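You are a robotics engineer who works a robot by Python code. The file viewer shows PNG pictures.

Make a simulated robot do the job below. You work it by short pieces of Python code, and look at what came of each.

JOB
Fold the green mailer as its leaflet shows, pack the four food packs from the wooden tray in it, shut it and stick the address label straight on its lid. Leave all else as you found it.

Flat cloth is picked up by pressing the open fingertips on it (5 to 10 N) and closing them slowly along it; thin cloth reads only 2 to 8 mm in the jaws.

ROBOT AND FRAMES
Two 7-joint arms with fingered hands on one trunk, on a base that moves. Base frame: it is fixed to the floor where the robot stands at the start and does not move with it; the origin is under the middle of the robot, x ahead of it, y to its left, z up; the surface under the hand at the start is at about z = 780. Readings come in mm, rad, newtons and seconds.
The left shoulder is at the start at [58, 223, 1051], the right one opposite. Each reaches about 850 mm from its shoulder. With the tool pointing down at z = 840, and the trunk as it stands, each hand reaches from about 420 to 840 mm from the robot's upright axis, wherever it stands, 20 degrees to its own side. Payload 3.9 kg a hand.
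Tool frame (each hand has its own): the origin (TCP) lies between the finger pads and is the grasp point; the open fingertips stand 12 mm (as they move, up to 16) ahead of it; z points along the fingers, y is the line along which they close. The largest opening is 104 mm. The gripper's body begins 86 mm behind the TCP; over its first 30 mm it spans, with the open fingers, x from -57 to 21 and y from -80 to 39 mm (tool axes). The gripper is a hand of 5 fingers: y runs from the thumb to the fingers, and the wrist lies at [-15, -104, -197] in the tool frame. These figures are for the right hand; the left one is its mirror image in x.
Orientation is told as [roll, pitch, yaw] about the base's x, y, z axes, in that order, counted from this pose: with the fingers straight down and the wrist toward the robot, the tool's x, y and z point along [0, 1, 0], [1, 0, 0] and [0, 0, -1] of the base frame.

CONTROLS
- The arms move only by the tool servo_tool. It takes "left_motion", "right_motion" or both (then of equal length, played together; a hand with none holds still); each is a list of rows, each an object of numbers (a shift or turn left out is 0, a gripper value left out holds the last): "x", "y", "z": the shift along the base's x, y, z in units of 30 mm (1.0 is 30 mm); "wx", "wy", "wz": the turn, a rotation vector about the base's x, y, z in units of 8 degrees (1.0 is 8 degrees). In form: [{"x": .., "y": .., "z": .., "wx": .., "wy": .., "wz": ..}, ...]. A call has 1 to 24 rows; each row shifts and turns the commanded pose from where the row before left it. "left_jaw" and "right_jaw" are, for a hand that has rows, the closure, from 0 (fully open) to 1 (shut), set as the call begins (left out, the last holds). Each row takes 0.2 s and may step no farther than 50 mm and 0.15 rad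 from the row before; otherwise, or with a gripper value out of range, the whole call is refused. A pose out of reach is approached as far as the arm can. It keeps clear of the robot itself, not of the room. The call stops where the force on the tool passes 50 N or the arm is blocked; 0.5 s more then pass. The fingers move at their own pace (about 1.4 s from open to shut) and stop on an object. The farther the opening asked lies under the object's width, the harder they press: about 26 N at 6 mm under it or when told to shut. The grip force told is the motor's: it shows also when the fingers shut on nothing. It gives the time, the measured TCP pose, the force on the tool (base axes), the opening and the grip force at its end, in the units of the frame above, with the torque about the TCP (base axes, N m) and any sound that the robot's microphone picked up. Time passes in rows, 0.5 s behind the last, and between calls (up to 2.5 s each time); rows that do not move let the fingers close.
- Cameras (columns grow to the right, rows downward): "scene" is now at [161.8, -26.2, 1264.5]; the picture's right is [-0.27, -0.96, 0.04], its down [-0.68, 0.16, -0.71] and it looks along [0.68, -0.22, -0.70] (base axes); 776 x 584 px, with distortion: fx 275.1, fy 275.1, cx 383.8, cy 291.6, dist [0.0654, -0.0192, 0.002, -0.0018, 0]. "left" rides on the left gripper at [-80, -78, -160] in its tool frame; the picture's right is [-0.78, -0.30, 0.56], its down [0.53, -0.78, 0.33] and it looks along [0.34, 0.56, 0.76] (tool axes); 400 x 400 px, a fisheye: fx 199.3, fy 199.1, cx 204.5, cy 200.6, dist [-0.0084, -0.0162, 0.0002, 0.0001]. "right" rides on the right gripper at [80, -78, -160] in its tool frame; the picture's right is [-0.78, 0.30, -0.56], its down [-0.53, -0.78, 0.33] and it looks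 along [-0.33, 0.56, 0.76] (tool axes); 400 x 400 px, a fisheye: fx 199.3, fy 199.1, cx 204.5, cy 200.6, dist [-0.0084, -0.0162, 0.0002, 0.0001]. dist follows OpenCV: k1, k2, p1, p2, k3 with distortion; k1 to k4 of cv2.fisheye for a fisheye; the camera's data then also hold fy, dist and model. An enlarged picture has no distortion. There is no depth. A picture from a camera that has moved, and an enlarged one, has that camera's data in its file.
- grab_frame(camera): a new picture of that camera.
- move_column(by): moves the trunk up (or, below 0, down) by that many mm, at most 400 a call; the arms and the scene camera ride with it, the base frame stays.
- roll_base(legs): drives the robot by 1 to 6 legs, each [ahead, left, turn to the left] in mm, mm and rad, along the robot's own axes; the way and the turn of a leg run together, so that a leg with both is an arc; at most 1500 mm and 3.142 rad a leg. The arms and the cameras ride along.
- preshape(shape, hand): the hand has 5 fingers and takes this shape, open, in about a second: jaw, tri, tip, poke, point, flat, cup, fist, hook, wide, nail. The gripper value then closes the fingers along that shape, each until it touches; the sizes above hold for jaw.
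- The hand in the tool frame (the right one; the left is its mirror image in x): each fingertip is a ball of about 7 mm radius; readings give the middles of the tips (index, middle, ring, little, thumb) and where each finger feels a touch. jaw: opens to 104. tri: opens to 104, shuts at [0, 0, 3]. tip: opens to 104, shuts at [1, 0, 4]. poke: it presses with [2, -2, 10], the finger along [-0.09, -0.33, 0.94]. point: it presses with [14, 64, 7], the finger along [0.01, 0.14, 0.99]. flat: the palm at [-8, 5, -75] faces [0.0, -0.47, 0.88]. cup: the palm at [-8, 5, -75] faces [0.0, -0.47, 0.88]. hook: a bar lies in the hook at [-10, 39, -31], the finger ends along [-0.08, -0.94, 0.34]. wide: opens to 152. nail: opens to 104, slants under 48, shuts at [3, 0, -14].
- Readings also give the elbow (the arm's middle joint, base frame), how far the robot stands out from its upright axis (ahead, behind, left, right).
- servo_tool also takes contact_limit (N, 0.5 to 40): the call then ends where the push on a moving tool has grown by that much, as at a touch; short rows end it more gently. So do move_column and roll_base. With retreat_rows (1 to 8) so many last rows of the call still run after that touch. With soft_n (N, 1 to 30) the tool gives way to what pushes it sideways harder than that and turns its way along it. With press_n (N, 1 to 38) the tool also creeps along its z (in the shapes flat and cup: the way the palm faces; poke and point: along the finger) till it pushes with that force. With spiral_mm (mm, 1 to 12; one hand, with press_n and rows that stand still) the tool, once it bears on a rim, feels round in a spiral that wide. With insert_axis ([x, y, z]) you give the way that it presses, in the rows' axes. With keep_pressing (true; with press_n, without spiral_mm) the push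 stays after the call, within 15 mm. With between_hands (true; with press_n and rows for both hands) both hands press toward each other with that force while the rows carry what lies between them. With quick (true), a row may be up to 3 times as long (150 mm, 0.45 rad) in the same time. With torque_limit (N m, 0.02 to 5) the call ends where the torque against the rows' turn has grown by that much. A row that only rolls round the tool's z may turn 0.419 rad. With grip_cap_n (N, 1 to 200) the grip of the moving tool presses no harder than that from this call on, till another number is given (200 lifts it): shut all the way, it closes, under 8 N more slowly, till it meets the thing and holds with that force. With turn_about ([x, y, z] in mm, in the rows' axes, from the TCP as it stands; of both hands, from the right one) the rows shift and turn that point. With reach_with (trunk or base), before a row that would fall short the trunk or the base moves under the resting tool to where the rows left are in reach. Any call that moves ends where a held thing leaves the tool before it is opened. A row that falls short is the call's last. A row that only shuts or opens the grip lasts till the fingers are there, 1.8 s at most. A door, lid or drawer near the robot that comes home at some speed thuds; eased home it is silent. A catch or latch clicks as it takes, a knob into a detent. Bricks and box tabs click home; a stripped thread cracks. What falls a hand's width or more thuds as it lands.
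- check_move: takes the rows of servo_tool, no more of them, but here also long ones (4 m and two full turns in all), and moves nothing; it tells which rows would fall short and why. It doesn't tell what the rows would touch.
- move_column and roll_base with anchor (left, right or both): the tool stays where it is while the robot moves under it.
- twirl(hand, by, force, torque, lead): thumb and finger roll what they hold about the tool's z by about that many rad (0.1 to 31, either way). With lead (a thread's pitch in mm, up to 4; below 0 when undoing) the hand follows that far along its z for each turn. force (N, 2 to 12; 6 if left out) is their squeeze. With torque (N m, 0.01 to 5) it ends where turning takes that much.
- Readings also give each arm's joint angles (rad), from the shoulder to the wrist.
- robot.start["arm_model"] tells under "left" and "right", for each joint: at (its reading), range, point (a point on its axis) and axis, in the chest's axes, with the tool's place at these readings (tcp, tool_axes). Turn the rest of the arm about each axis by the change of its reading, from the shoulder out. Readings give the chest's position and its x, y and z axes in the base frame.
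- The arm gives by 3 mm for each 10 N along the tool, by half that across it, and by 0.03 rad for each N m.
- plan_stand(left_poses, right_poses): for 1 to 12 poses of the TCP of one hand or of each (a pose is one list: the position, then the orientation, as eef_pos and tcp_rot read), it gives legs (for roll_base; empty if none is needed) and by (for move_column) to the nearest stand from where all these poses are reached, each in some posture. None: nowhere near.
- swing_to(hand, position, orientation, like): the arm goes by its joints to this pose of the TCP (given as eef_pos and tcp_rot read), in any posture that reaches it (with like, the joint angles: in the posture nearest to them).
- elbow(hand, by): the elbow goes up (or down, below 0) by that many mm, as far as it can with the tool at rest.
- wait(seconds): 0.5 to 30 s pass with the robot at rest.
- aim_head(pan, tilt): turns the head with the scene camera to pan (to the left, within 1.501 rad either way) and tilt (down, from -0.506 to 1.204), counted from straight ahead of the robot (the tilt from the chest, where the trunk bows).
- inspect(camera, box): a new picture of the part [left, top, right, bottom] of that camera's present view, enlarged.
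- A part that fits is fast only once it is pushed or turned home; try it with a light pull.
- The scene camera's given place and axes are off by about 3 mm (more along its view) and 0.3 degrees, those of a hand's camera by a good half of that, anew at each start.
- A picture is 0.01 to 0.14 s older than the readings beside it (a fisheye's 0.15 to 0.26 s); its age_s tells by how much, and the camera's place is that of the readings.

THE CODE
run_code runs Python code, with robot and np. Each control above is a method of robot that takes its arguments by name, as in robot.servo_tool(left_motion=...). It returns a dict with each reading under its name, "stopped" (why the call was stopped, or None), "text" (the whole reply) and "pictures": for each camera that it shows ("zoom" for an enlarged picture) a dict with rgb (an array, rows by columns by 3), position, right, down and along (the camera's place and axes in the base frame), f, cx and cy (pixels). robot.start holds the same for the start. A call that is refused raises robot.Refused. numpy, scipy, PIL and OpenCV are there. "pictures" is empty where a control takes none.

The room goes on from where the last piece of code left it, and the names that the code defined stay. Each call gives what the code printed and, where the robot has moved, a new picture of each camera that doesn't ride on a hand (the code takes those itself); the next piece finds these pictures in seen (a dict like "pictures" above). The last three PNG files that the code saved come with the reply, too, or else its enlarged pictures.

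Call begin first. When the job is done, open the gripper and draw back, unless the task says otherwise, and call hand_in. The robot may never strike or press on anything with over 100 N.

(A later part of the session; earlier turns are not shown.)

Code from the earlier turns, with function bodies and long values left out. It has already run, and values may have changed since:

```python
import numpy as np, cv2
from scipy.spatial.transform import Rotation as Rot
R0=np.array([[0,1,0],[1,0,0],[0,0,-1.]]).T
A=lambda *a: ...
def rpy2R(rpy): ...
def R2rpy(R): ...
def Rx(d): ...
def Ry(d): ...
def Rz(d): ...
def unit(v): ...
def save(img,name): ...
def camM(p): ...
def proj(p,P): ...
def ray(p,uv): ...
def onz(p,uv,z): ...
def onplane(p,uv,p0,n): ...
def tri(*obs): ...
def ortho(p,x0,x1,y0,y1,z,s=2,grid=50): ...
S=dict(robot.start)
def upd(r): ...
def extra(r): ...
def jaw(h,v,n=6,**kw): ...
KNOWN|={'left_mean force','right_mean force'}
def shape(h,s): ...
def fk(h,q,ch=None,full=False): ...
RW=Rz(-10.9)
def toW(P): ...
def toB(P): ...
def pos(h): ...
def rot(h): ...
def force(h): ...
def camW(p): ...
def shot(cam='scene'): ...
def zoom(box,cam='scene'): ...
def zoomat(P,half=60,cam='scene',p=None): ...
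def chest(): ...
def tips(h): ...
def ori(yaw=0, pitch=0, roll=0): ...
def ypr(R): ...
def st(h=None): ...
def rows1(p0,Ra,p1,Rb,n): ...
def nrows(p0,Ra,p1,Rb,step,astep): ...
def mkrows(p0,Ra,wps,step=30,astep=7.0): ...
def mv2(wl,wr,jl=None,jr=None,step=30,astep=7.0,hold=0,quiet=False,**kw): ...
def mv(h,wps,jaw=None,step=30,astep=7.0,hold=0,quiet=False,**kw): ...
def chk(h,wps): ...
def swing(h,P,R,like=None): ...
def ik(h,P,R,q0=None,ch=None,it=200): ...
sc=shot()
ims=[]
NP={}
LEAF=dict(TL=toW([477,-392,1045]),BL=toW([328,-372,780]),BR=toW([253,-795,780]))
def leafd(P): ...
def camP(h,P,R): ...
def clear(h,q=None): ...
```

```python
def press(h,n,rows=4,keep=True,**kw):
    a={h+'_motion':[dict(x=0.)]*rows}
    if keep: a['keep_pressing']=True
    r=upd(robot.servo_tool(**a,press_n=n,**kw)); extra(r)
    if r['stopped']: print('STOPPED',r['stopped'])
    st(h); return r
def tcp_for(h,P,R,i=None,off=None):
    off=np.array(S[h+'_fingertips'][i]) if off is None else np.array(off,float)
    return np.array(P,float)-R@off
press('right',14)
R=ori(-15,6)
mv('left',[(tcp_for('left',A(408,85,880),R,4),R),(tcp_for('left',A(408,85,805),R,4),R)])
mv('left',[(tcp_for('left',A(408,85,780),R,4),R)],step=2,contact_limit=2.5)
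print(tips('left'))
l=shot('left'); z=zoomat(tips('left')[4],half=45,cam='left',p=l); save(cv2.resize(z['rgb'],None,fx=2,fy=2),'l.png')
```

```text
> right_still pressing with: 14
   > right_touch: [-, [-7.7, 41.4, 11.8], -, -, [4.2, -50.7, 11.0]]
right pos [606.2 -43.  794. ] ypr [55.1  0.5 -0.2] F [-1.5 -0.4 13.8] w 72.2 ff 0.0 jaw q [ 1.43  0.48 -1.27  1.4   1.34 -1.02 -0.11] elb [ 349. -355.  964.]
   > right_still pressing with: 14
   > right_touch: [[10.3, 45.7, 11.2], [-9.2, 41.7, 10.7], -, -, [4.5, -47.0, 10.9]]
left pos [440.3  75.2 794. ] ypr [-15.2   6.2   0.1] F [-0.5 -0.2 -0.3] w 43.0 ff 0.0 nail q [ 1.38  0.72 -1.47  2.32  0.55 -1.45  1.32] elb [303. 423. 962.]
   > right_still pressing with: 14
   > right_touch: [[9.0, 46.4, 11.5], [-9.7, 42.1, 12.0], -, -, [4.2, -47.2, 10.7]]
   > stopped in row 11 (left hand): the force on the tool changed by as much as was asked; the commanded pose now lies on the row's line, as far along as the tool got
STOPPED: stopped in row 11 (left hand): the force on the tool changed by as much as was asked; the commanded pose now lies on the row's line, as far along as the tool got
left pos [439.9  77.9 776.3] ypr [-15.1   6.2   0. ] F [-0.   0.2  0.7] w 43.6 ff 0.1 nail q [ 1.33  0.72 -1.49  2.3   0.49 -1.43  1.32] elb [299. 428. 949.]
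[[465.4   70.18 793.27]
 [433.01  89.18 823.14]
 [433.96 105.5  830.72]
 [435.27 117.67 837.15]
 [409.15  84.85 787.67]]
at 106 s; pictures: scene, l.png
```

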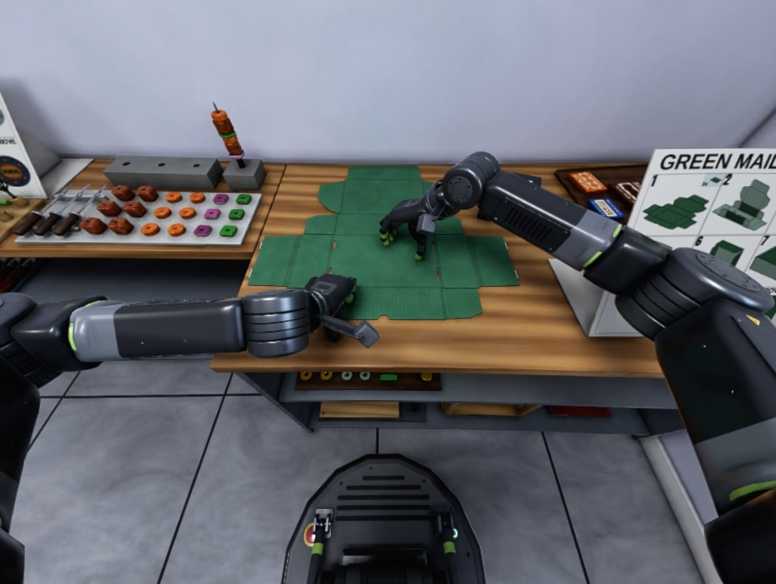

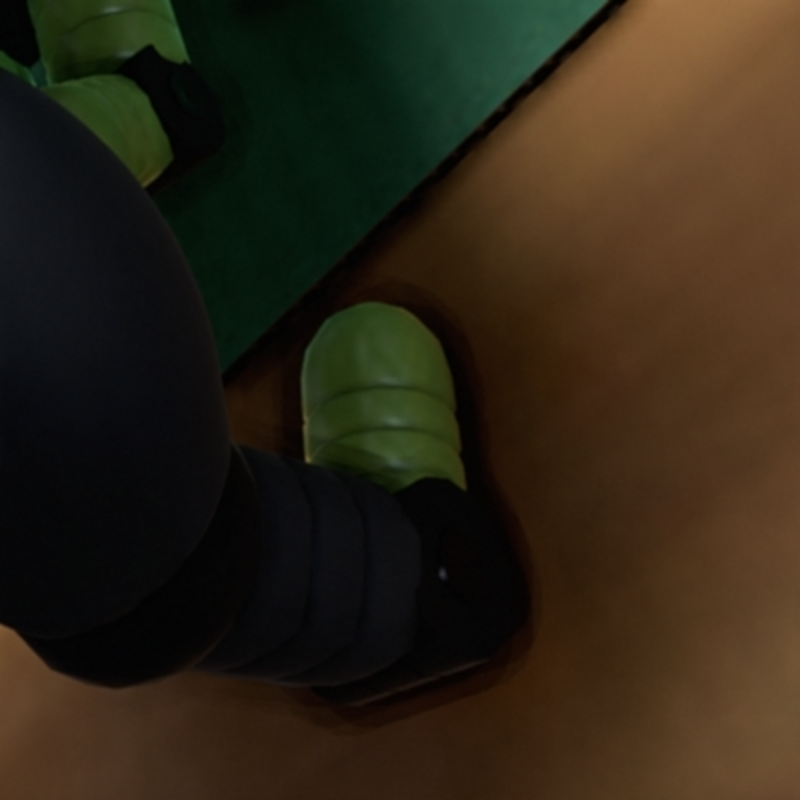

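```python
KNOWN|={'right_still pressing with','left_still pressing with'}
def handview(h,i=4,half=45,P=None):
    l=shot(h); z=zoomat(tips(h)[i] if P is None else P,half=half,cam=h,p=l); return z
ims=[]
for k in range(3):
    mv('left',[(pos('left')+A(6,-1.6,0),None)],step=1.5,press_n=2.5)
    print(tips('left')[4],S['left_fingertips'][4])
    ims.append(handview('left')['rgb'])
save(cv2.resize(np.hstack(ims),None,fx=1.5,fy=1.5),'l.png')
```

```text
> left_touch: [-, -, -, -, [1.8, -33.0, -7.4]]
   > right_touch: [[9.9, 45.3, 10.2], [-8.8, 41.2, 10.7], -, -, [3.6, -46.9, 11.1]]
left pos [444.   76.3 776.6] ypr [-15.1   6.1   0.1] F [-0.4 -0.1  1.9] w 43.4 ff 0.0 nail q [ 1.34  0.72 -1.48  2.28  0.5  -1.42  1.31] elb [298. 427. 949.]
[413.07  82.58 787.83] [-2.0, -30.1, -14.5]
   > left_touch: [-, -, -, -, [3.6, -32.7, -7.0]]
   > right_touch: [[9.7, 45.2, 11.1], [-8.5, 40.7, 11.6], -, -, [3.6, -46.8, 11.3]]
left pos [451.3  74.3 776.4] ypr [-15.2   6.1   0.1] F [-0.8  0.8  2.6] w 44.1 ff 0.0 nail q [ 1.34  0.71 -1.48  2.26  0.51 -1.41  1.3 ] elb [304. 422. 949.]
[420.52  81.67 788.19] [-0.9, -30.2, -15.1]
   > left_touch: [-, -, -, -, [1.2, -27.8, -6.5]]
   > right_touch: [[10.0, 46.1, 11.4], [-7.9, 42.4, 11.0], -, -, [3.2, -46.8, 10.5]]
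left pos [452.2  75.2 778.1] ypr [-15.2   6.    0.1] F [-7.1  2.6  2.6] w 43.5 ff 0.0 nail q [ 1.34  0.7  -1.48  2.25  0.52 -1.4   1.29] elb [301. 419. 953.]
[420.51  81.52 787.77] [-2.2, -31.1, -13.0]
at 111 s; pictures: scene, l.png
```

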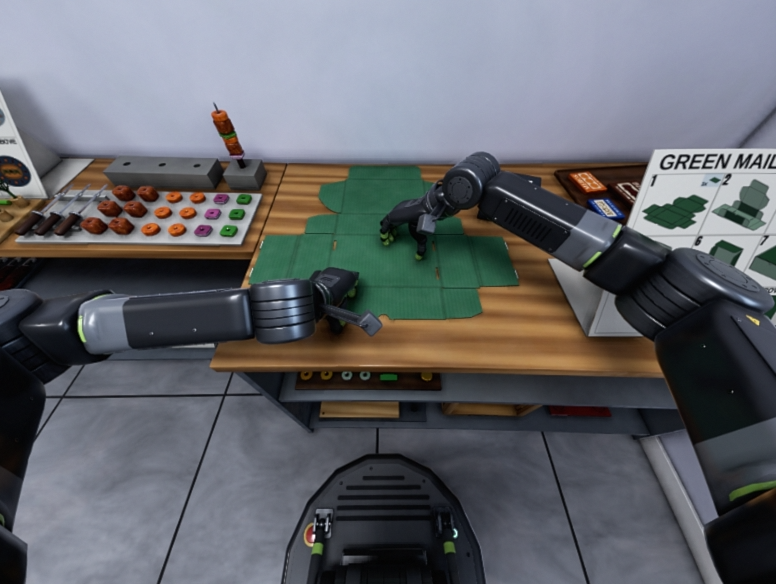

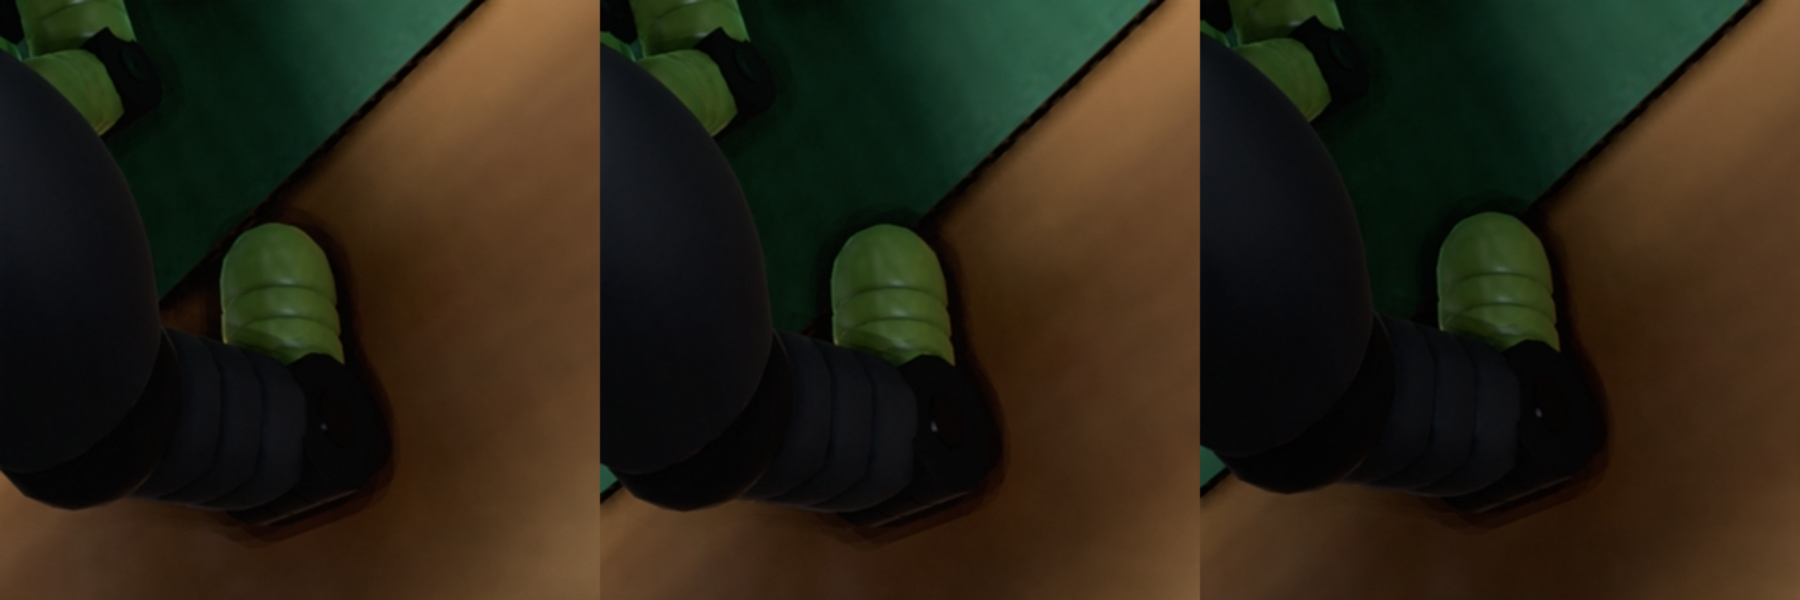

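```python
ims=[]
for k in range(2):
    rows=rows1(A(0,0,0),R0,A(0.3,0,4),R0,3)
    r=upd(robot.servo_tool(left_motion=rows)); extra(r); st('left')
    print(tips('left')[4],S['left_fingertips'][4])
    ims.append(handview('left',half=70)['rgb'])
save(cv2.resize(np.hstack(ims),None,fx=1.5,fy=1.5),'l.png')
z=zoomat(A(450,-40,790),half=80); save(z['rgb'],'z.png')
```

```text
> left_touch: [-, -, -, -, [2.5, -24.0, -7.6]]
   > right_touch: [-, [-7.4, 42.4, 11.6], -, -, [3.9, -46.6, 11.0]]
left pos [454.3  74.7 778.2] ypr [-15.1   6.1   0.1] F [-5.5  1.8 -0.4] w 43.6 ff 0.0 nail q [ 1.34  0.7  -1.47  2.25  0.52 -1.4   1.29] elb [301. 420. 953.]
[424.38  81.35 790.43] [-1.4, -29.1, -15.4]
   > left_touch: [-, -, -, -, [2.1, -23.4, -7.4]]
   > right_touch: [-, [-8.2, 41.9, 11.8], -, -, [4.7, -46.7, 10.5]]
left pos [455.5  72.3 782.2] ypr [-15.1   6.1   0.1] F [-4.8 -0.2 -0.5] w 43.6 ff 0.0 nail q [ 1.35  0.7  -1.47  2.25  0.53 -1.41  1.29] elb [302. 421. 954.]
[425.66  78.95 794.43] [-1.4, -29.1, -15.4]
at 112 s; pictures: scene, l.png, z.png
```

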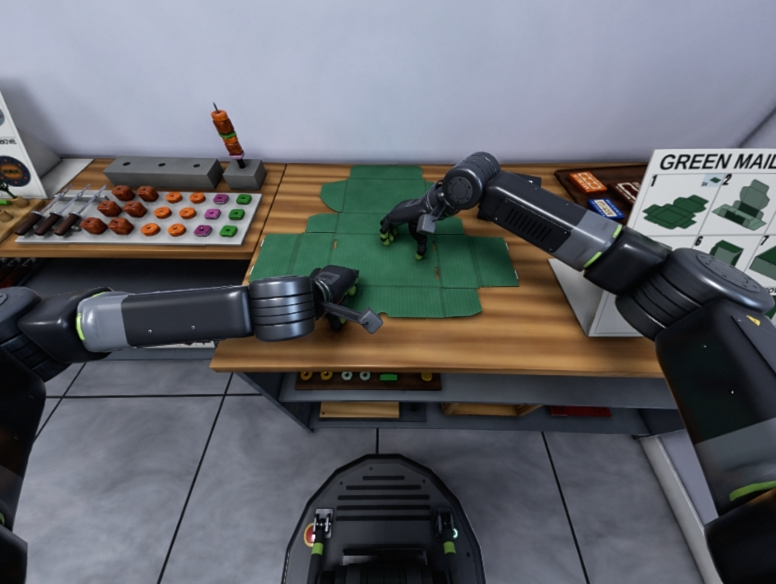

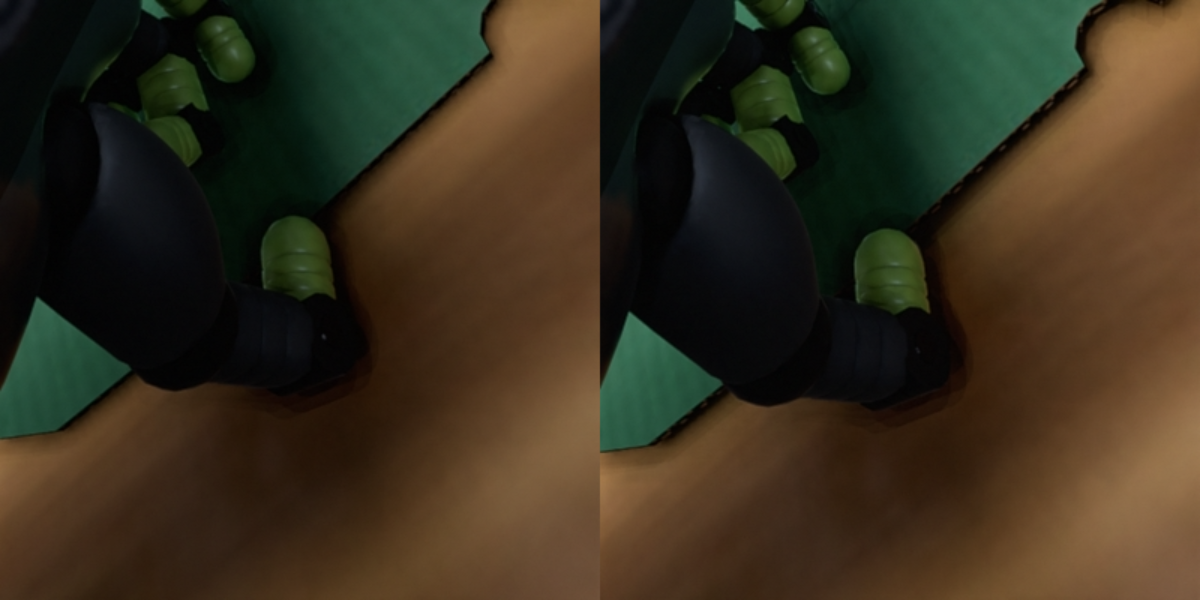

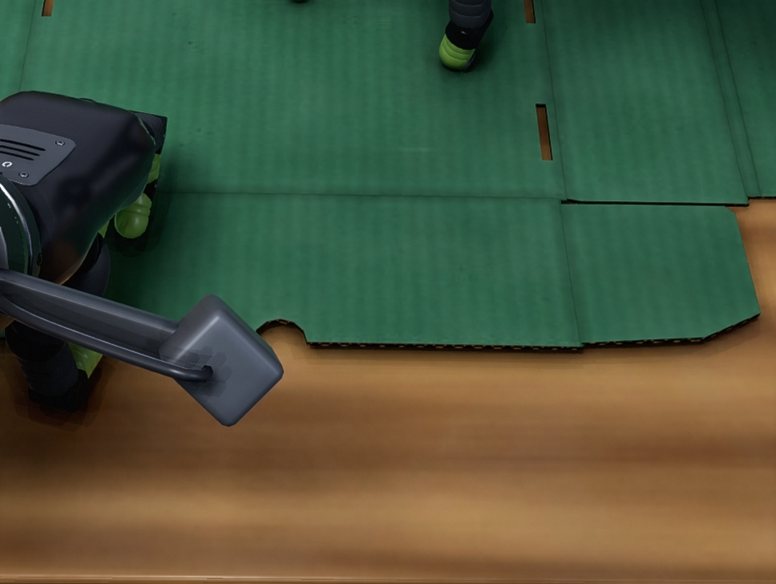

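```python
def rel(h,dP,dR=None,n=1,jaw=None,hold=0,**kw):
    rows=rows1(A(0,0,0),np.eye(3),dP,np.eye(3) if dR is None else dR,n)+[dict(x=0.)]*hold
    a={h+'_motion':rows}
    if jaw is not None: a[h+'_jaw']=float(jaw)
    r=upd(robot.servo_tool(**a,**kw))
    if r['stopped']: print('STOPPED',r['stopped'])
    S[h+'_touch']=r.get(h+'_touch'); 
    for l in r['text'].split('\n'):
        if 'sound' in l or 'heard' in l or 'reach' in l or 'click' in l: print('   >',l)
    return r
def fmean(h):
    f=S.get(h+'_mean force'); return RW.T@np.array(f,float)
hinge=A(509.5,0,781.5); off=A(2.1,-23.4,-7.4)
for k in range(6):
    C=pos('left')+rot('left')@off; d=C-hinge; d[1]=0; u=-unit(d)
    F=fmean('left') if k else force('left'); fr=-F@u
    dn=Ry(5)@d; dn=dn-unit(dn)*np.clip((4.5-fr)*0.25,-0.5,1.0)
    dR=Ry(2); Rn=dR@rot('left')
    dP=(dn-d)-(Rn@off-rot('left')@off)
    r=rel('left',dP,dR,n=2,hold=2)
    C=pos('left')+rot('left')@off; d=C-hinge
    print(k,'ang',round(np.degrees(np.arctan2(d[2],-d[0])),1),'r',round(np.hypot(d[0],d[2]),1),'F',fmean('left'),S['left_touch'])
z=zoomat(A(450,-40,790),half=80); save(z['rgb'],'z.png')
save(cv2.resize(handview('left',half=90)['rgb'],None,fx=1.5,fy=1.5),'l.png')
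```

```text
0 ang 9.6 r 74.8 F [-0.14 -0.13  0.01] None
1 ang 15.0 r 75.8 F [-0.13  0.11 -0.04] None
2 ang 19.9 r 74.3 F [0.01 0.12 0.28] None
3 ang 24.8 r 74.6 F [-0.1  -0.36 -0.21] None
4 ang 29.8 r 73.0 F [-0.28 -0.1  -0.09] None
5 ang 35.8 r 72.2 F [ 0.03 -0.49 -0.14] None
at 118 s; pictures: scene, z.png, l.png
```

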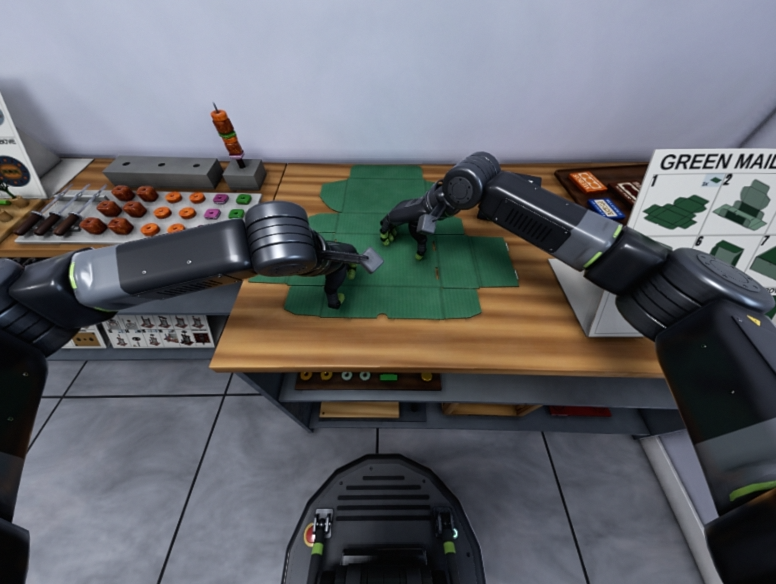

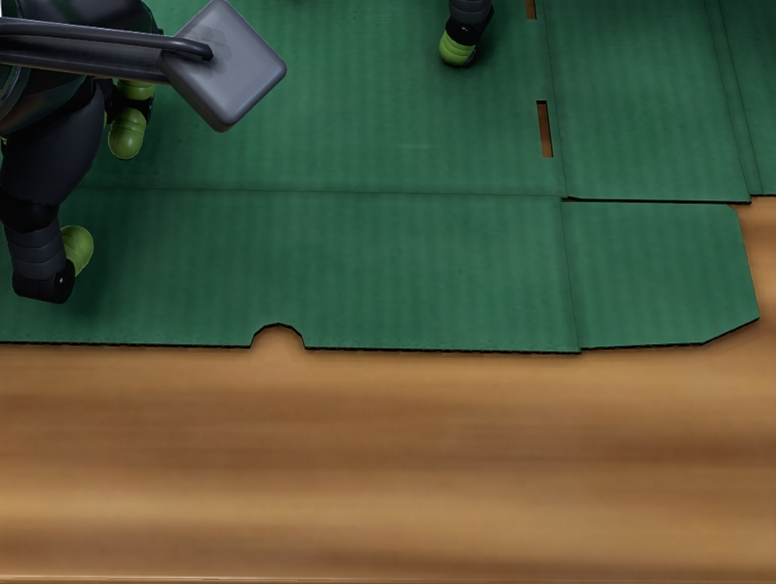

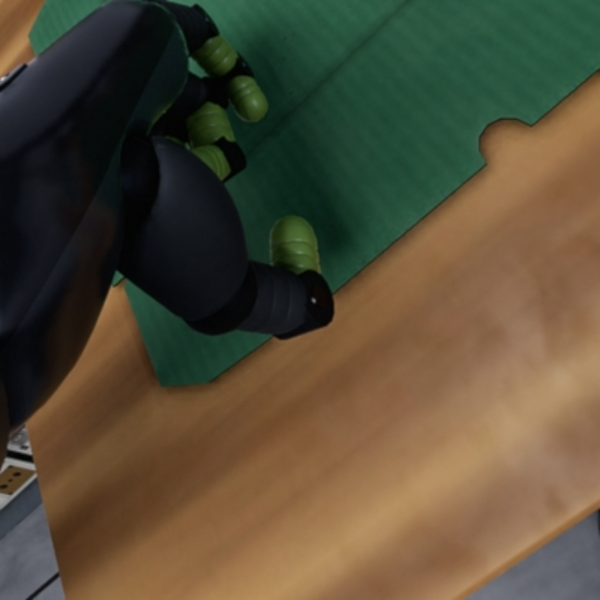

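```python
press('right',24)
R=ori(-8,3.5)
mv('left',[(A(425,78,830),R)],jaw=0.5,hold=3)
print(S['left_fingertips'])
mv('left',[(tcp_for('left',A(412,70,800),R,4),R)])
mv('left',[(tcp_for('left',A(412,70,780),R,4),R)],step=1.5,contact_limit=2.5)
print(tips('left'))
for k in range(8):
    r=rel('left',A(2.5,-0.3,0),n=2,hold=2,press_n=3)
    print(k,tips('left')[4],S['left_fingertips'][4],'F',fmean('left'),S['left_touch'])
    if fmean('left')[0]<-4.5: break
save(cv2.resize(handview('left',half=45)['rgb'],None,fx=1.5,fy=1.5),'l.png')
```

```text
> right_touch: [[10.3, 46.8, 11.2], [-8.1, 41.8, 11.1], -, -, [4.3, -48.3, 10.4]]
right pos [608.1 -43.3 793.7] ypr [54.9  0.3 -0.3] F [ 1.7  0.4 24.1] w 69.5 ff 0.4 jaw q [ 1.43  0.48 -1.27  1.4   1.34 -1.02 -0.11] elb [ 350. -356.  968.]
   > right_touch: [[9.8, 46.0, 11.5], [-8.0, 41.6, 10.5], -, -, [4.7, -47.9, 11.9]]
left pos [424.6  78.1 830.6] ypr [-8.1  3.2 -0.2] F [-0.1 -0.1 -0.2] w 52.3 ff 0.0 nail q [ 1.46  0.66 -1.4   2.35  0.71 -1.66  1.44] elb [320. 409. 980.]
[[0.1, 33.6, -11.2], [9.1, -4.5, -47.6], [25.1, -7.0, -55.5], [37.2, -8.2, -62.1], [-1.8, -34.3, -11.3]]
   > right_touch: [[10.1, 45.6, 11.4], [-8.2, 42.3, 11.2], -, -, [4.1, -47.0, 10.6]]
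left pos [448.1  64.9 789.9] ypr [-8.1  3.6 -0.1] F [-0.4  0.1 -0.3] w 52.3 ff 0.0 nail q [ 1.39  0.62 -1.46  2.24  0.59 -1.57  1.41] elb [323. 397. 955.]
   > right_touch: [[9.9, 46.1, 11.0], [-7.8, 41.5, 10.3], -, -, [4.0, -48.1, 10.2]]
   > stopped in row 11 (left hand): the force on the tool changed by as much as was asked; the commanded pose now lies on the row's line, as far along as the tool got
STOPPED: stopped in row 11 (left hand): the force on the tool changed by as much as was asked; the commanded pose now lies on the row's line, as far along as the tool got
left pos [446.8  68.7 779.4] ypr [-8.2  3.6 -0.1] F [-0.1 -0.9 -0.4] w 51.5 ff 0.0 nail q [ 1.38  0.63 -1.49  2.24  0.56 -1.54  1.43] elb [317. 402. 955.]
[[479.29  64.16 792.66]
 [440.7   78.83 826.62]
 [440.03  95.1  834.33]
 [440.16 107.32 840.84]
 [411.96  74.34 788.73]]
0 [414.33  73.19 787.33] [0.6, -34.6, -11.5] F [-0.94 -0.01  2.93] [None, None, None, None, [2.5, -28.9, -4.1]]
1 [417.37  70.33 787.94] [-1.0, -33.9, -11.1] F [-0.91  0.4   2.69] [None, None, None, None, [4.4, -30.1, -3.2]]
2 [420.22  71.88 788.17] [-0.5, -33.0, -11.7] F [-1.26 -0.49  3.11] [None, None, None, None, [2.5, -29.7, -3.2]]
3 [422.    70.36 787.52] [-2.2, -33.7, -11.4] F [-1.2   0.53  3.26] [None, None, None, None, [1.4, -29.2, -3.4]]
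4 [423.23  67.41 788.65] [-3.3, -34.9, -12.4] F [-0.63  0.25  2.47] [None, None, None, None, [0.6, -30.6, -2.8]]
5 [425.57  68.72 789.77] [-2.1, -34.5, -11.8] F [-2.5   0.2   3.23] [None, None, None, None, [0.8, -30.4, -3.9]]
6 [427.39  68.8  790.56] [-2.0, -35.3, -13.2] F [-5.44  1.16  2.59] [None, None, None, None, [-0.1, -31.0, -3.9]]
at 132 s; pictures: scene, l.png
```

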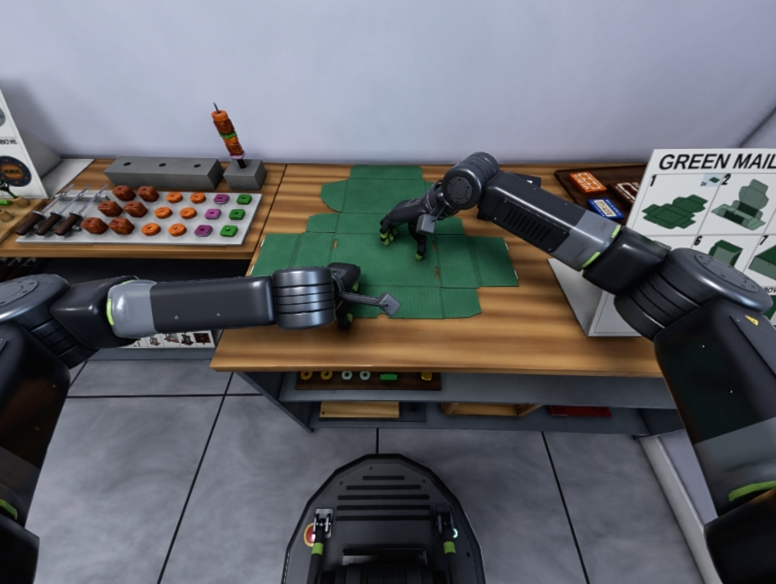

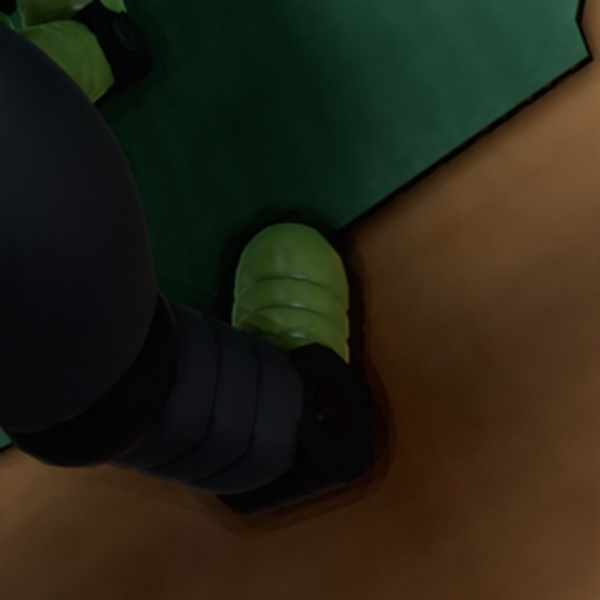

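```python
def axB(u): return [float(x) for x in RW@unit(u)]
hinge=A(510,0,781.5); off=A(-1,-30,-4)
for k in range(9):
    C=pos('left')+rot('left')@off; d=C-hinge; d[1]=0
    da=5
    dn=Ry(da)@d; u=-unit(Ry(da/2)@d)
    dR=Ry(2); Rn=dR@rot('left')
    dP=(dn-d)-(Rn@off-rot('left')@off)
    r=rel('left',dP,dR,n=3,hold=2,press_n=6,insert_axis=axB(u),contact_limit=None) if False else rel('left',dP,dR,n=3,hold=2,press_n=6,insert_axis=axB(u))
    C=pos('left')+rot('left')@off; d=C-hinge
    print(k,'ang',round(np.degrees(np.arctan2(d[2],-d[0])),1),'r',round(np.hypot(d[0],d[2]),1),'F',fmean('left'),S['left_touch'])
    if np.hypot(d[0],d[2])<73 or S['left_touch'] is None or S['left_touch'][4] is None: break
z=zoomat(A(450,-40,790),half=80); save(z['rgb'],'z.png')
save(cv2.resize(handview('left',half=90)['rgb'],None,fx=1.5,fy=1.5),'l.png')
```

```text
0 ang 2.6 r 78.4 F [-6.68  1.32 -1.2 ] [None, None, None, None, [1.4, -30.0, -4.3]]
1 ang 7.9 r 78.2 F [-5.8   0.88 -1.29] [None, None, None, None, [-0.5, -29.7, -4.5]]
2 ang 13.9 r 73.0 F [-0.1  -0.18 -0.11] None
at 136 s; pictures: scene, z.png, l.png
```

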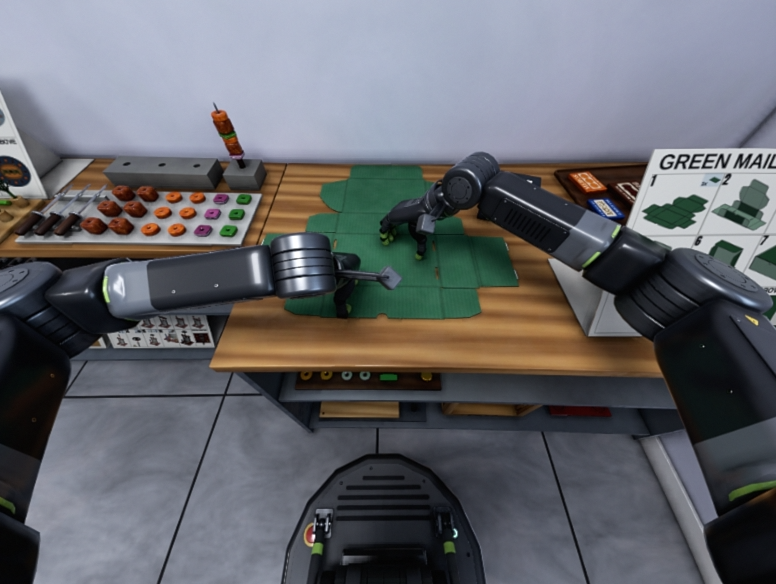

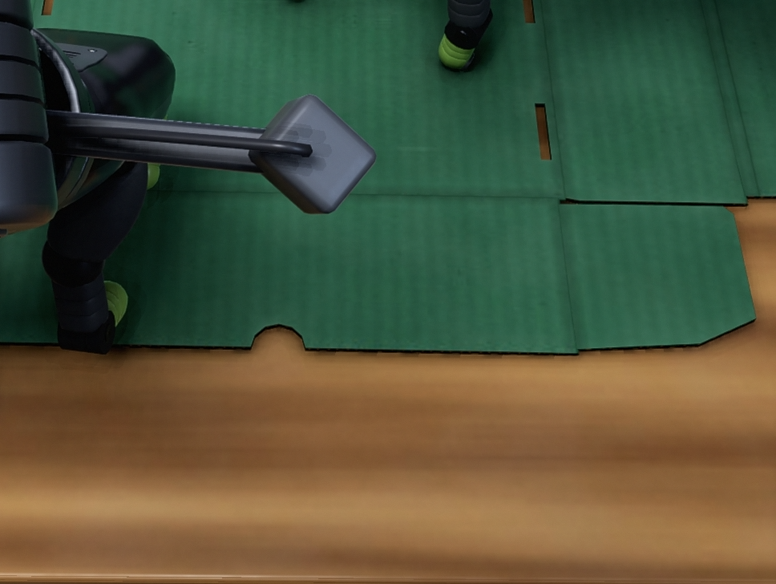

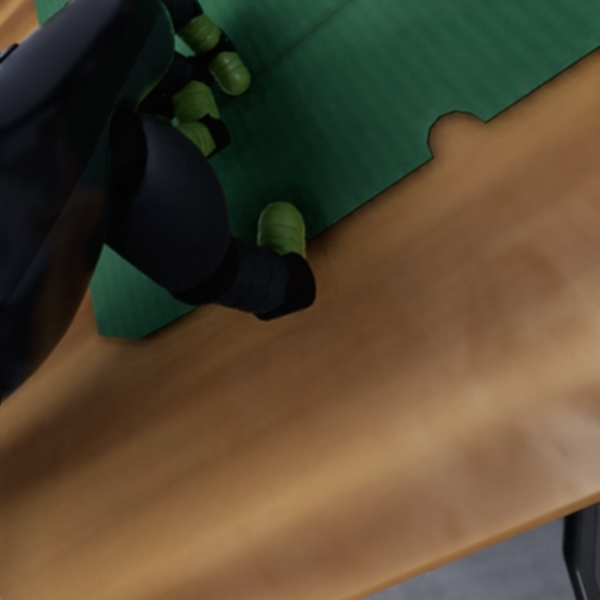

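```python
mv('left',[(A(440,120,900),ori(-20)),(A(440,260,980),ori(-20))])
sc=shot()
save(ortho(sc,250,1000,-500,400,781,s=1.3,grid=50),'top.png')
```

```text
> right_touch: [[9.9, 46.0, 10.7], [-7.3, 42.5, 10.6], -, -, [2.7, -47.5, 10.0]]
left pos [440.9 260.3 979.8] ypr [-20.    0.2  -0.2] F [0.2 0.  0.3] w 51.4 ff 0.0 nail q [ 1.65  1.25 -1.01  2.18  1.47 -1.44  0.58] elb [ 180.  527. 1055.]
at 140 s; pictures: scene, top.png
```

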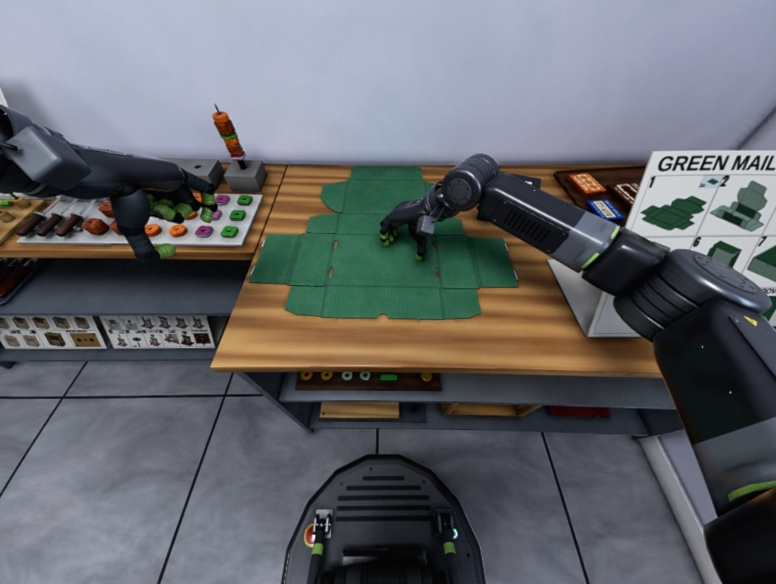

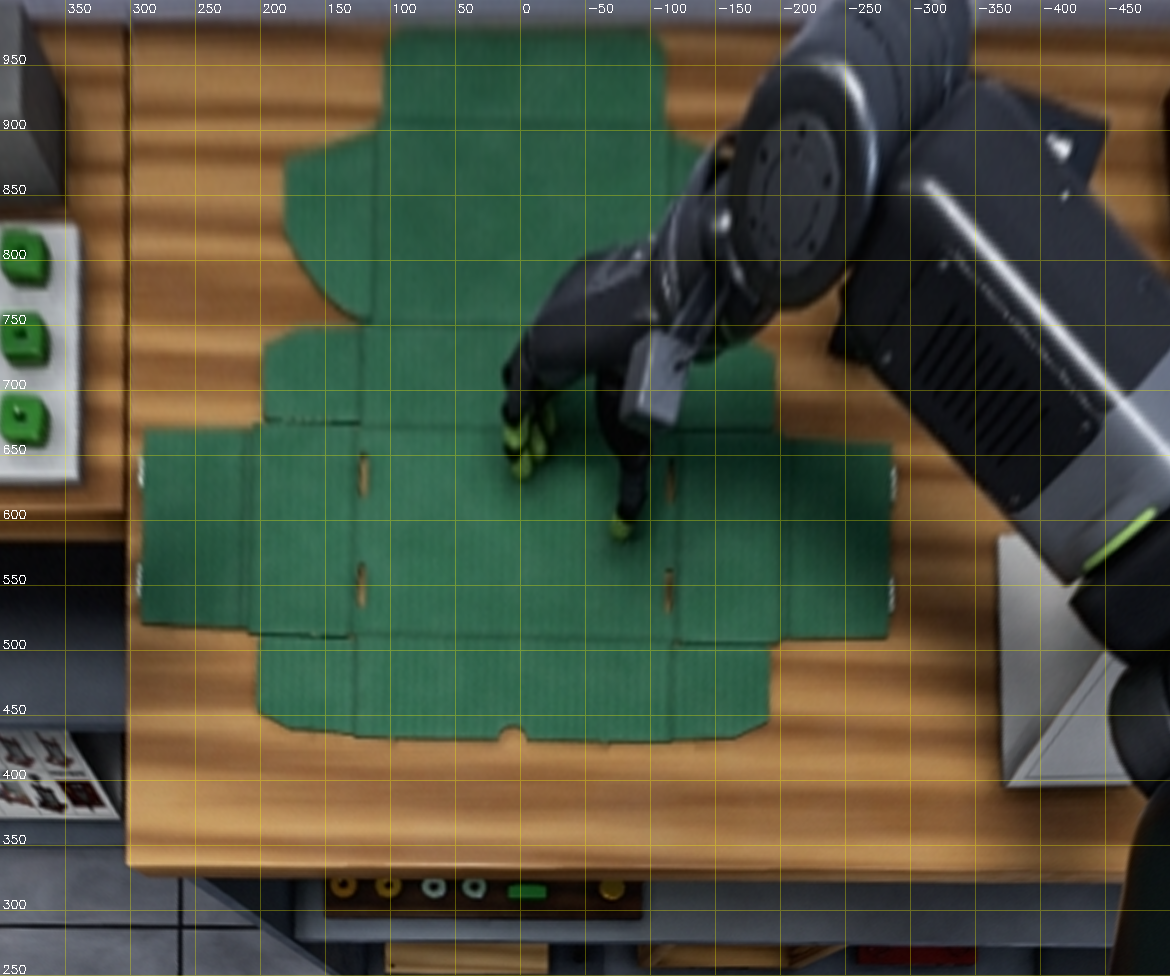

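```python
press('right',8,keep=False)
r=rel('right',A(-65,17,0),Rz(0.5),n=10,press_n=8); st('right'); print(S['right_touch'])
r=rel('right',A(-70,17,0),Rz(0.5),n=10,press_n=8); st('right'); print(S['right_touch'])
r=rel('right',A(0,0,40),n=3); st('right')
sc=shot()
save(ortho(sc,250,900,-400,400,782,s=1.3,grid=50),'top.png')
```

```text
> right_touch: [-, [-7.6, 41.8, 12.0], -, -, [2.5, -47.8, 11.4]]
right pos [606.6 -43.7 794. ] ypr [55.   0.1 -0.2] F [ 2.  -0.3  7.5] w 69.8 ff 0.8 jaw q [ 1.43  0.48 -1.27  1.4   1.34 -1.02 -0.11] elb [ 346. -357.  967.]
right pos [542.7 -28.  795. ] ypr [55.2  0.4 -0.3] F [ 3.  -1.3  8.9] w 71.5 ff 0.6 jaw q [ 1.39  0.56 -1.28  1.7   1.2  -1.05  0.13] elb [ 333. -379.  960.]
[None, [-8.7, 45.2, 11.9], None, None, [1.4, -47.8, 11.4]]
right pos [472.2 -11.1 795.5] ypr [55.6  0.5 -0.2] F [ 4.2 -1.3  9.5] w 71.4 ff 0.4 jaw q [ 1.34  0.6  -1.3   1.96  1.06 -1.11  0.36] elb [ 323. -390.  951.]
[None, [-9.2, 44.9, 11.2], None, None, [0.8, -48.5, 11.0]]
right pos [468.9 -10.2 830.6] ypr [56.   0.1  0.2] F [-0.5  0.1  0.1] w 72.5 ff 0.2 jaw q [ 1.4   0.59 -1.25  1.98  1.14 -1.18  0.36] elb [ 328. -389.  965.]
at 147 s; pictures: scene, top.png
```

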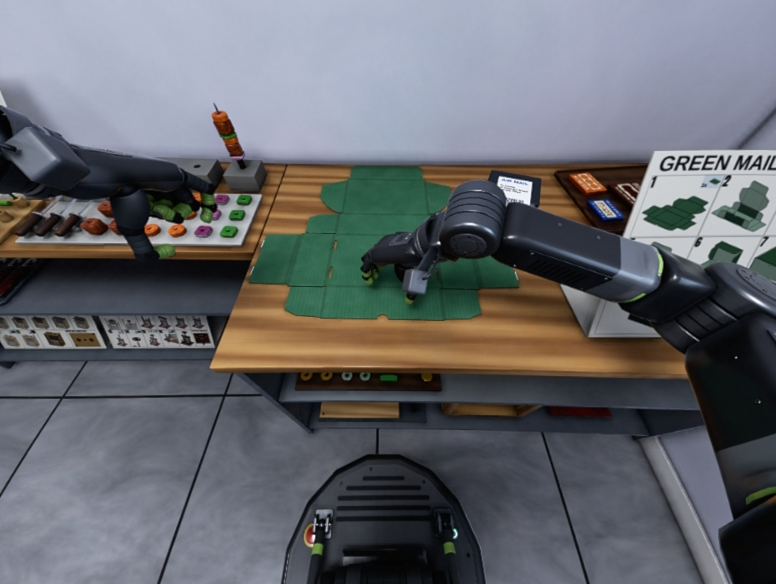

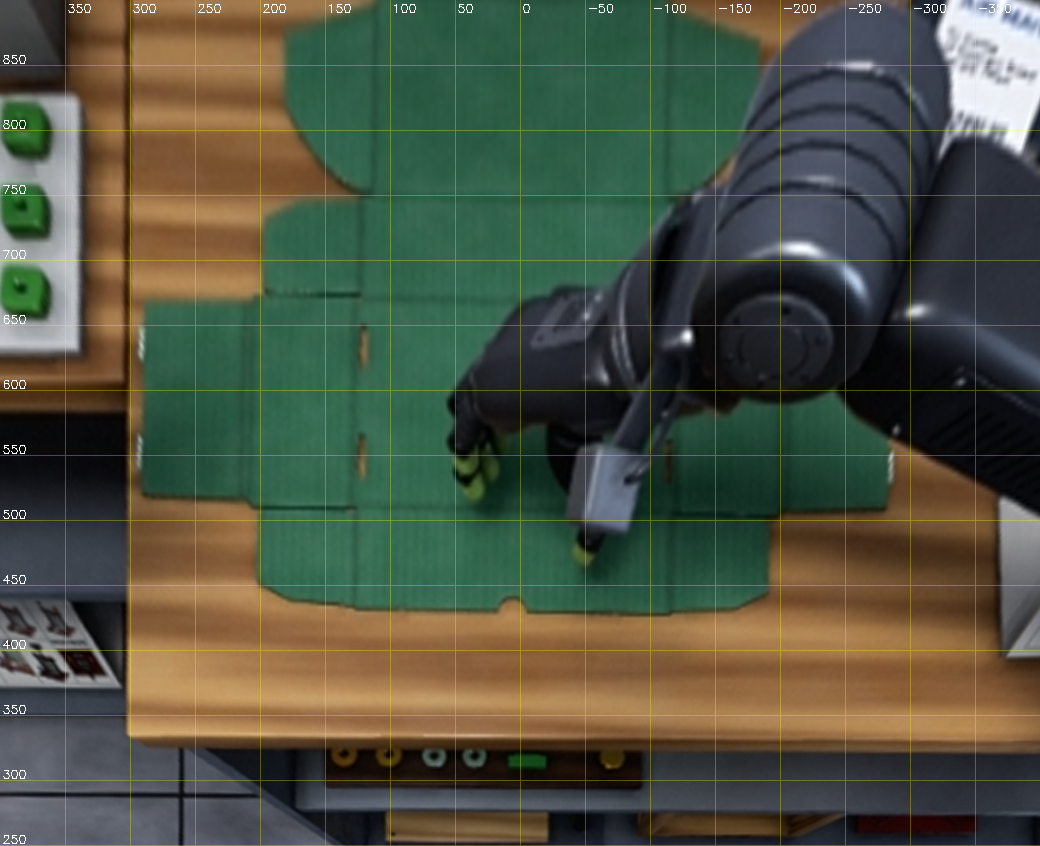

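```python
mv('right',[(A(480,-80,950),ori(40)),(A(440,-220,1080),ori(20))])
shape('right','poke'); shape('left','poke')
# model of the mailer, in its own frame (origin floor centre, z=0 mid-plane of the card)
D,Wf,Hh=80.,124.,78.5
def Tm(R=np.eye(3),t=(0,0,0)):
    T=np.eye(4); T[:3,:3]=R; T[:3,3]=t; return T
def hingeT(p,axis,deg):
    R=Rot.from_rotvec(unit(axis)*np.radians(deg)).as_matrix(); p=np.array(p,float); return Tm(R,p-R@p)
def panels(a):
    g=lambda k:a.get(k,0.); P={}; I=np.eye(4)
    P['floor']=(I,[(-80,-124),(-80,124),(80,124),(80,-124)])
    Tf=hingeT((-80,0,0),(0,1,0),g('f')); P['f']=(Tf,[(-80,-121.5),(-158.5,-121.5),(-158.5,-11),(-148,0),(-158.5,11),(-158.5,121.5),(-80,121.5)])
    Tb=hingeT((80,0,0),(0,-1,0),g('b')); P['b']=(Tb,[(80,-121.5),(158.5,-121.5),(158.5,121.5),(80,121.5)])
    Tl=Tb@hingeT((158.5,0,0),(0,-1,0),g('lid')); P['lid']=(Tl,[(158.5,-113),(313,-113),(313,113),(158.5,113)])
    P['tuck']=(Tl@hingeT((313,0,0),(0,-1,0),g('tuck')),[(313,-108.5),(366,-108.5),(380,-103),(386.5,-88),(386.5,88),(380,103),(366,108.5),(313,108.5)])
    for s,n in((1,'L'),(-1,'R')):
        P['ef'+n]=(Tf@hingeT((0,s*121.5,0),(s,0,0),g('ef'+n)),[(-82.5,s*121.5),(-82.5,s*192.5),(-86,s*196.5),(-141,s*196.5),(-153,s*171),(-156.5,s*121.5)])
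        P['eb'+n]=(Tb@hingeT((0,s*121.5,0),(s,0,0),g('eb'+n)),[(82.5,s*121.5),(82.5,s*192.5),(86,s*196.5),(141,s*196.5),(153,s*171),(156.5,s*121.5)])
        P['d'+n]=(Tl@hingeT((0,s*113,0),(s,0,0),g('d'+n)),[(160.5,s*113),(163,s*126),(175,s*145),(197,s*164),(226,s*182.5),(283,s*182.5),(307,s*113)])
        Ts=hingeT((0,s*124,0),(s,0,0),g('s'+n)); P['s'+n]=(Ts,[(-81.5,s*124),(-81.5,s*203.5),(81.5,s*203.5),(81.5,s*124)])
        Tt=Ts@hingeT((0,s*203.5,0),(s,0,0),g('t'+n)); P['t'+n]=(Tt,[(-77.5,s*203.5),(-77.5,s*210),(77.5,s*210),(77.5,s*203.5)])
        P['i'+n]=(Tt@hingeT((0,s*210,0),(s,0,0),g('i'+n)),[(-77.5,s*210),(-74.5,s*286.5),(74.5,s*286.5),(77.5,s*210)])
        for sx in(1,-1): P['slot'+n+str(sx)]=(I,[(sx*26.5,s*115),(sx*58.5,s*115),(sx*58.5,s*120),(sx*26.5,s*120)])
    return P
BOX=dict(x=589.,y=2.,yaw=-1.); ANG={}
def boxT(B=None):
    B=B or BOX; return Tm(Rz(B['yaw'])@Ry(B.get('pitch',0))@Rx(B.get('roll',0)),(B['x'],B['y'],B.get('z',781.5)))
def bx(p,B=None): return (boxT(B)@np.r_[p,1])[:3]
def inbox(P,B=None): return (np.linalg.inv(boxT(B))@np.r_[P,1])[:3]
def ppt(name,p,a=None,B=None):
    T=panels(ANG if a is None else a)[name][0]; p=list(p)+[0]*(3-len(p)); return (boxT(B)@T@np.r_[p,1])[:3]
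def overlay(p,a=None,B=None,col=(255,0,255),sc=1):
    im=np.ascontiguousarray(p['rgb']).copy()
    if sc!=1: im=cv2.resize(im,None,fx=sc,fy=sc,interpolation=cv2.INTER_CUBIC)
    for n,(T,poly) in panels(ANG if a is None else a).items():
        pts=np.array([(boxT(B)@T@A(x,y,0,1))[:3] for x,y in poly]); Q=[]
        for i in range(len(pts)): Q+=list(np.linspace(pts[i],pts[(i+1)%len(pts)],8))
        uv=(proj(p,Q)+0.5)*sc-0.5; cv2.polylines(im,[np.round(np.clip(uv,-5e3,5e3)*8).astype(np.int32)],True,col,1,cv2.LINE_AA,3)
    return im
from scipy.optimize import least_squares
def fit(obs,free,B=None,a=None,setit=True):
    # obs: (picture,panel,(x,y) on the flat blank,uv)
    B=dict(B or BOX); a=dict(ANG if a is None else a); bk=('x','y','yaw','z','pitch','roll')
    x0=[B.get(k,781.5 if k=='z' else 0) if k in bk else a.get(k,0) for k in free]
    def put(x):
        for k,v in zip(free,x): (B if k in bk else a)[k]=float(v)
    def f(x):
        put(x); return np.concatenate([proj(p,ppt(n,q,a,B))[0]-uv for p,n,q,uv in obs])
    s=least_squares(f,x0); put(s.x)
    print({k:round(v,1) for k,v in zip(free,s.x)},'res',np.round(s.fun,1))
    if setit: BOX.update(B); ANG.update(a)
    return B,a
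z=zoomat(A(640,0,780),half=145); save(overlay(z,sc=2),'ov.png')
print(S['left_fingertips'],S['right_fingertips'])
```

```text
right pos [ 441.6 -221.2 1079.3] ypr [20.1 -0.1  0.1] F [ 0.1 -0.8 -0.6] w 72.5 ff 0.1 jaw q [ 1.86  0.99 -0.89  2.03  1.57 -1.74  0.68] elb [ 250. -488. 1089.]
[[-2.3, 5.4, 4.9], [9.6, -3.2, -41.7], [24.8, -7.1, -51.6], [39.6, -8.9, -55.1], [-10.4, 1.6, -37.6]] [[1.6, 0.8, 3.3], [-9.5, -4.0, -47.1], [-24.5, -7.1, -55.2], [-37.4, -9.0, -62.5], [5.1, -3.4, -41.8]]
at 153 s; pictures: scene, ov.png
```

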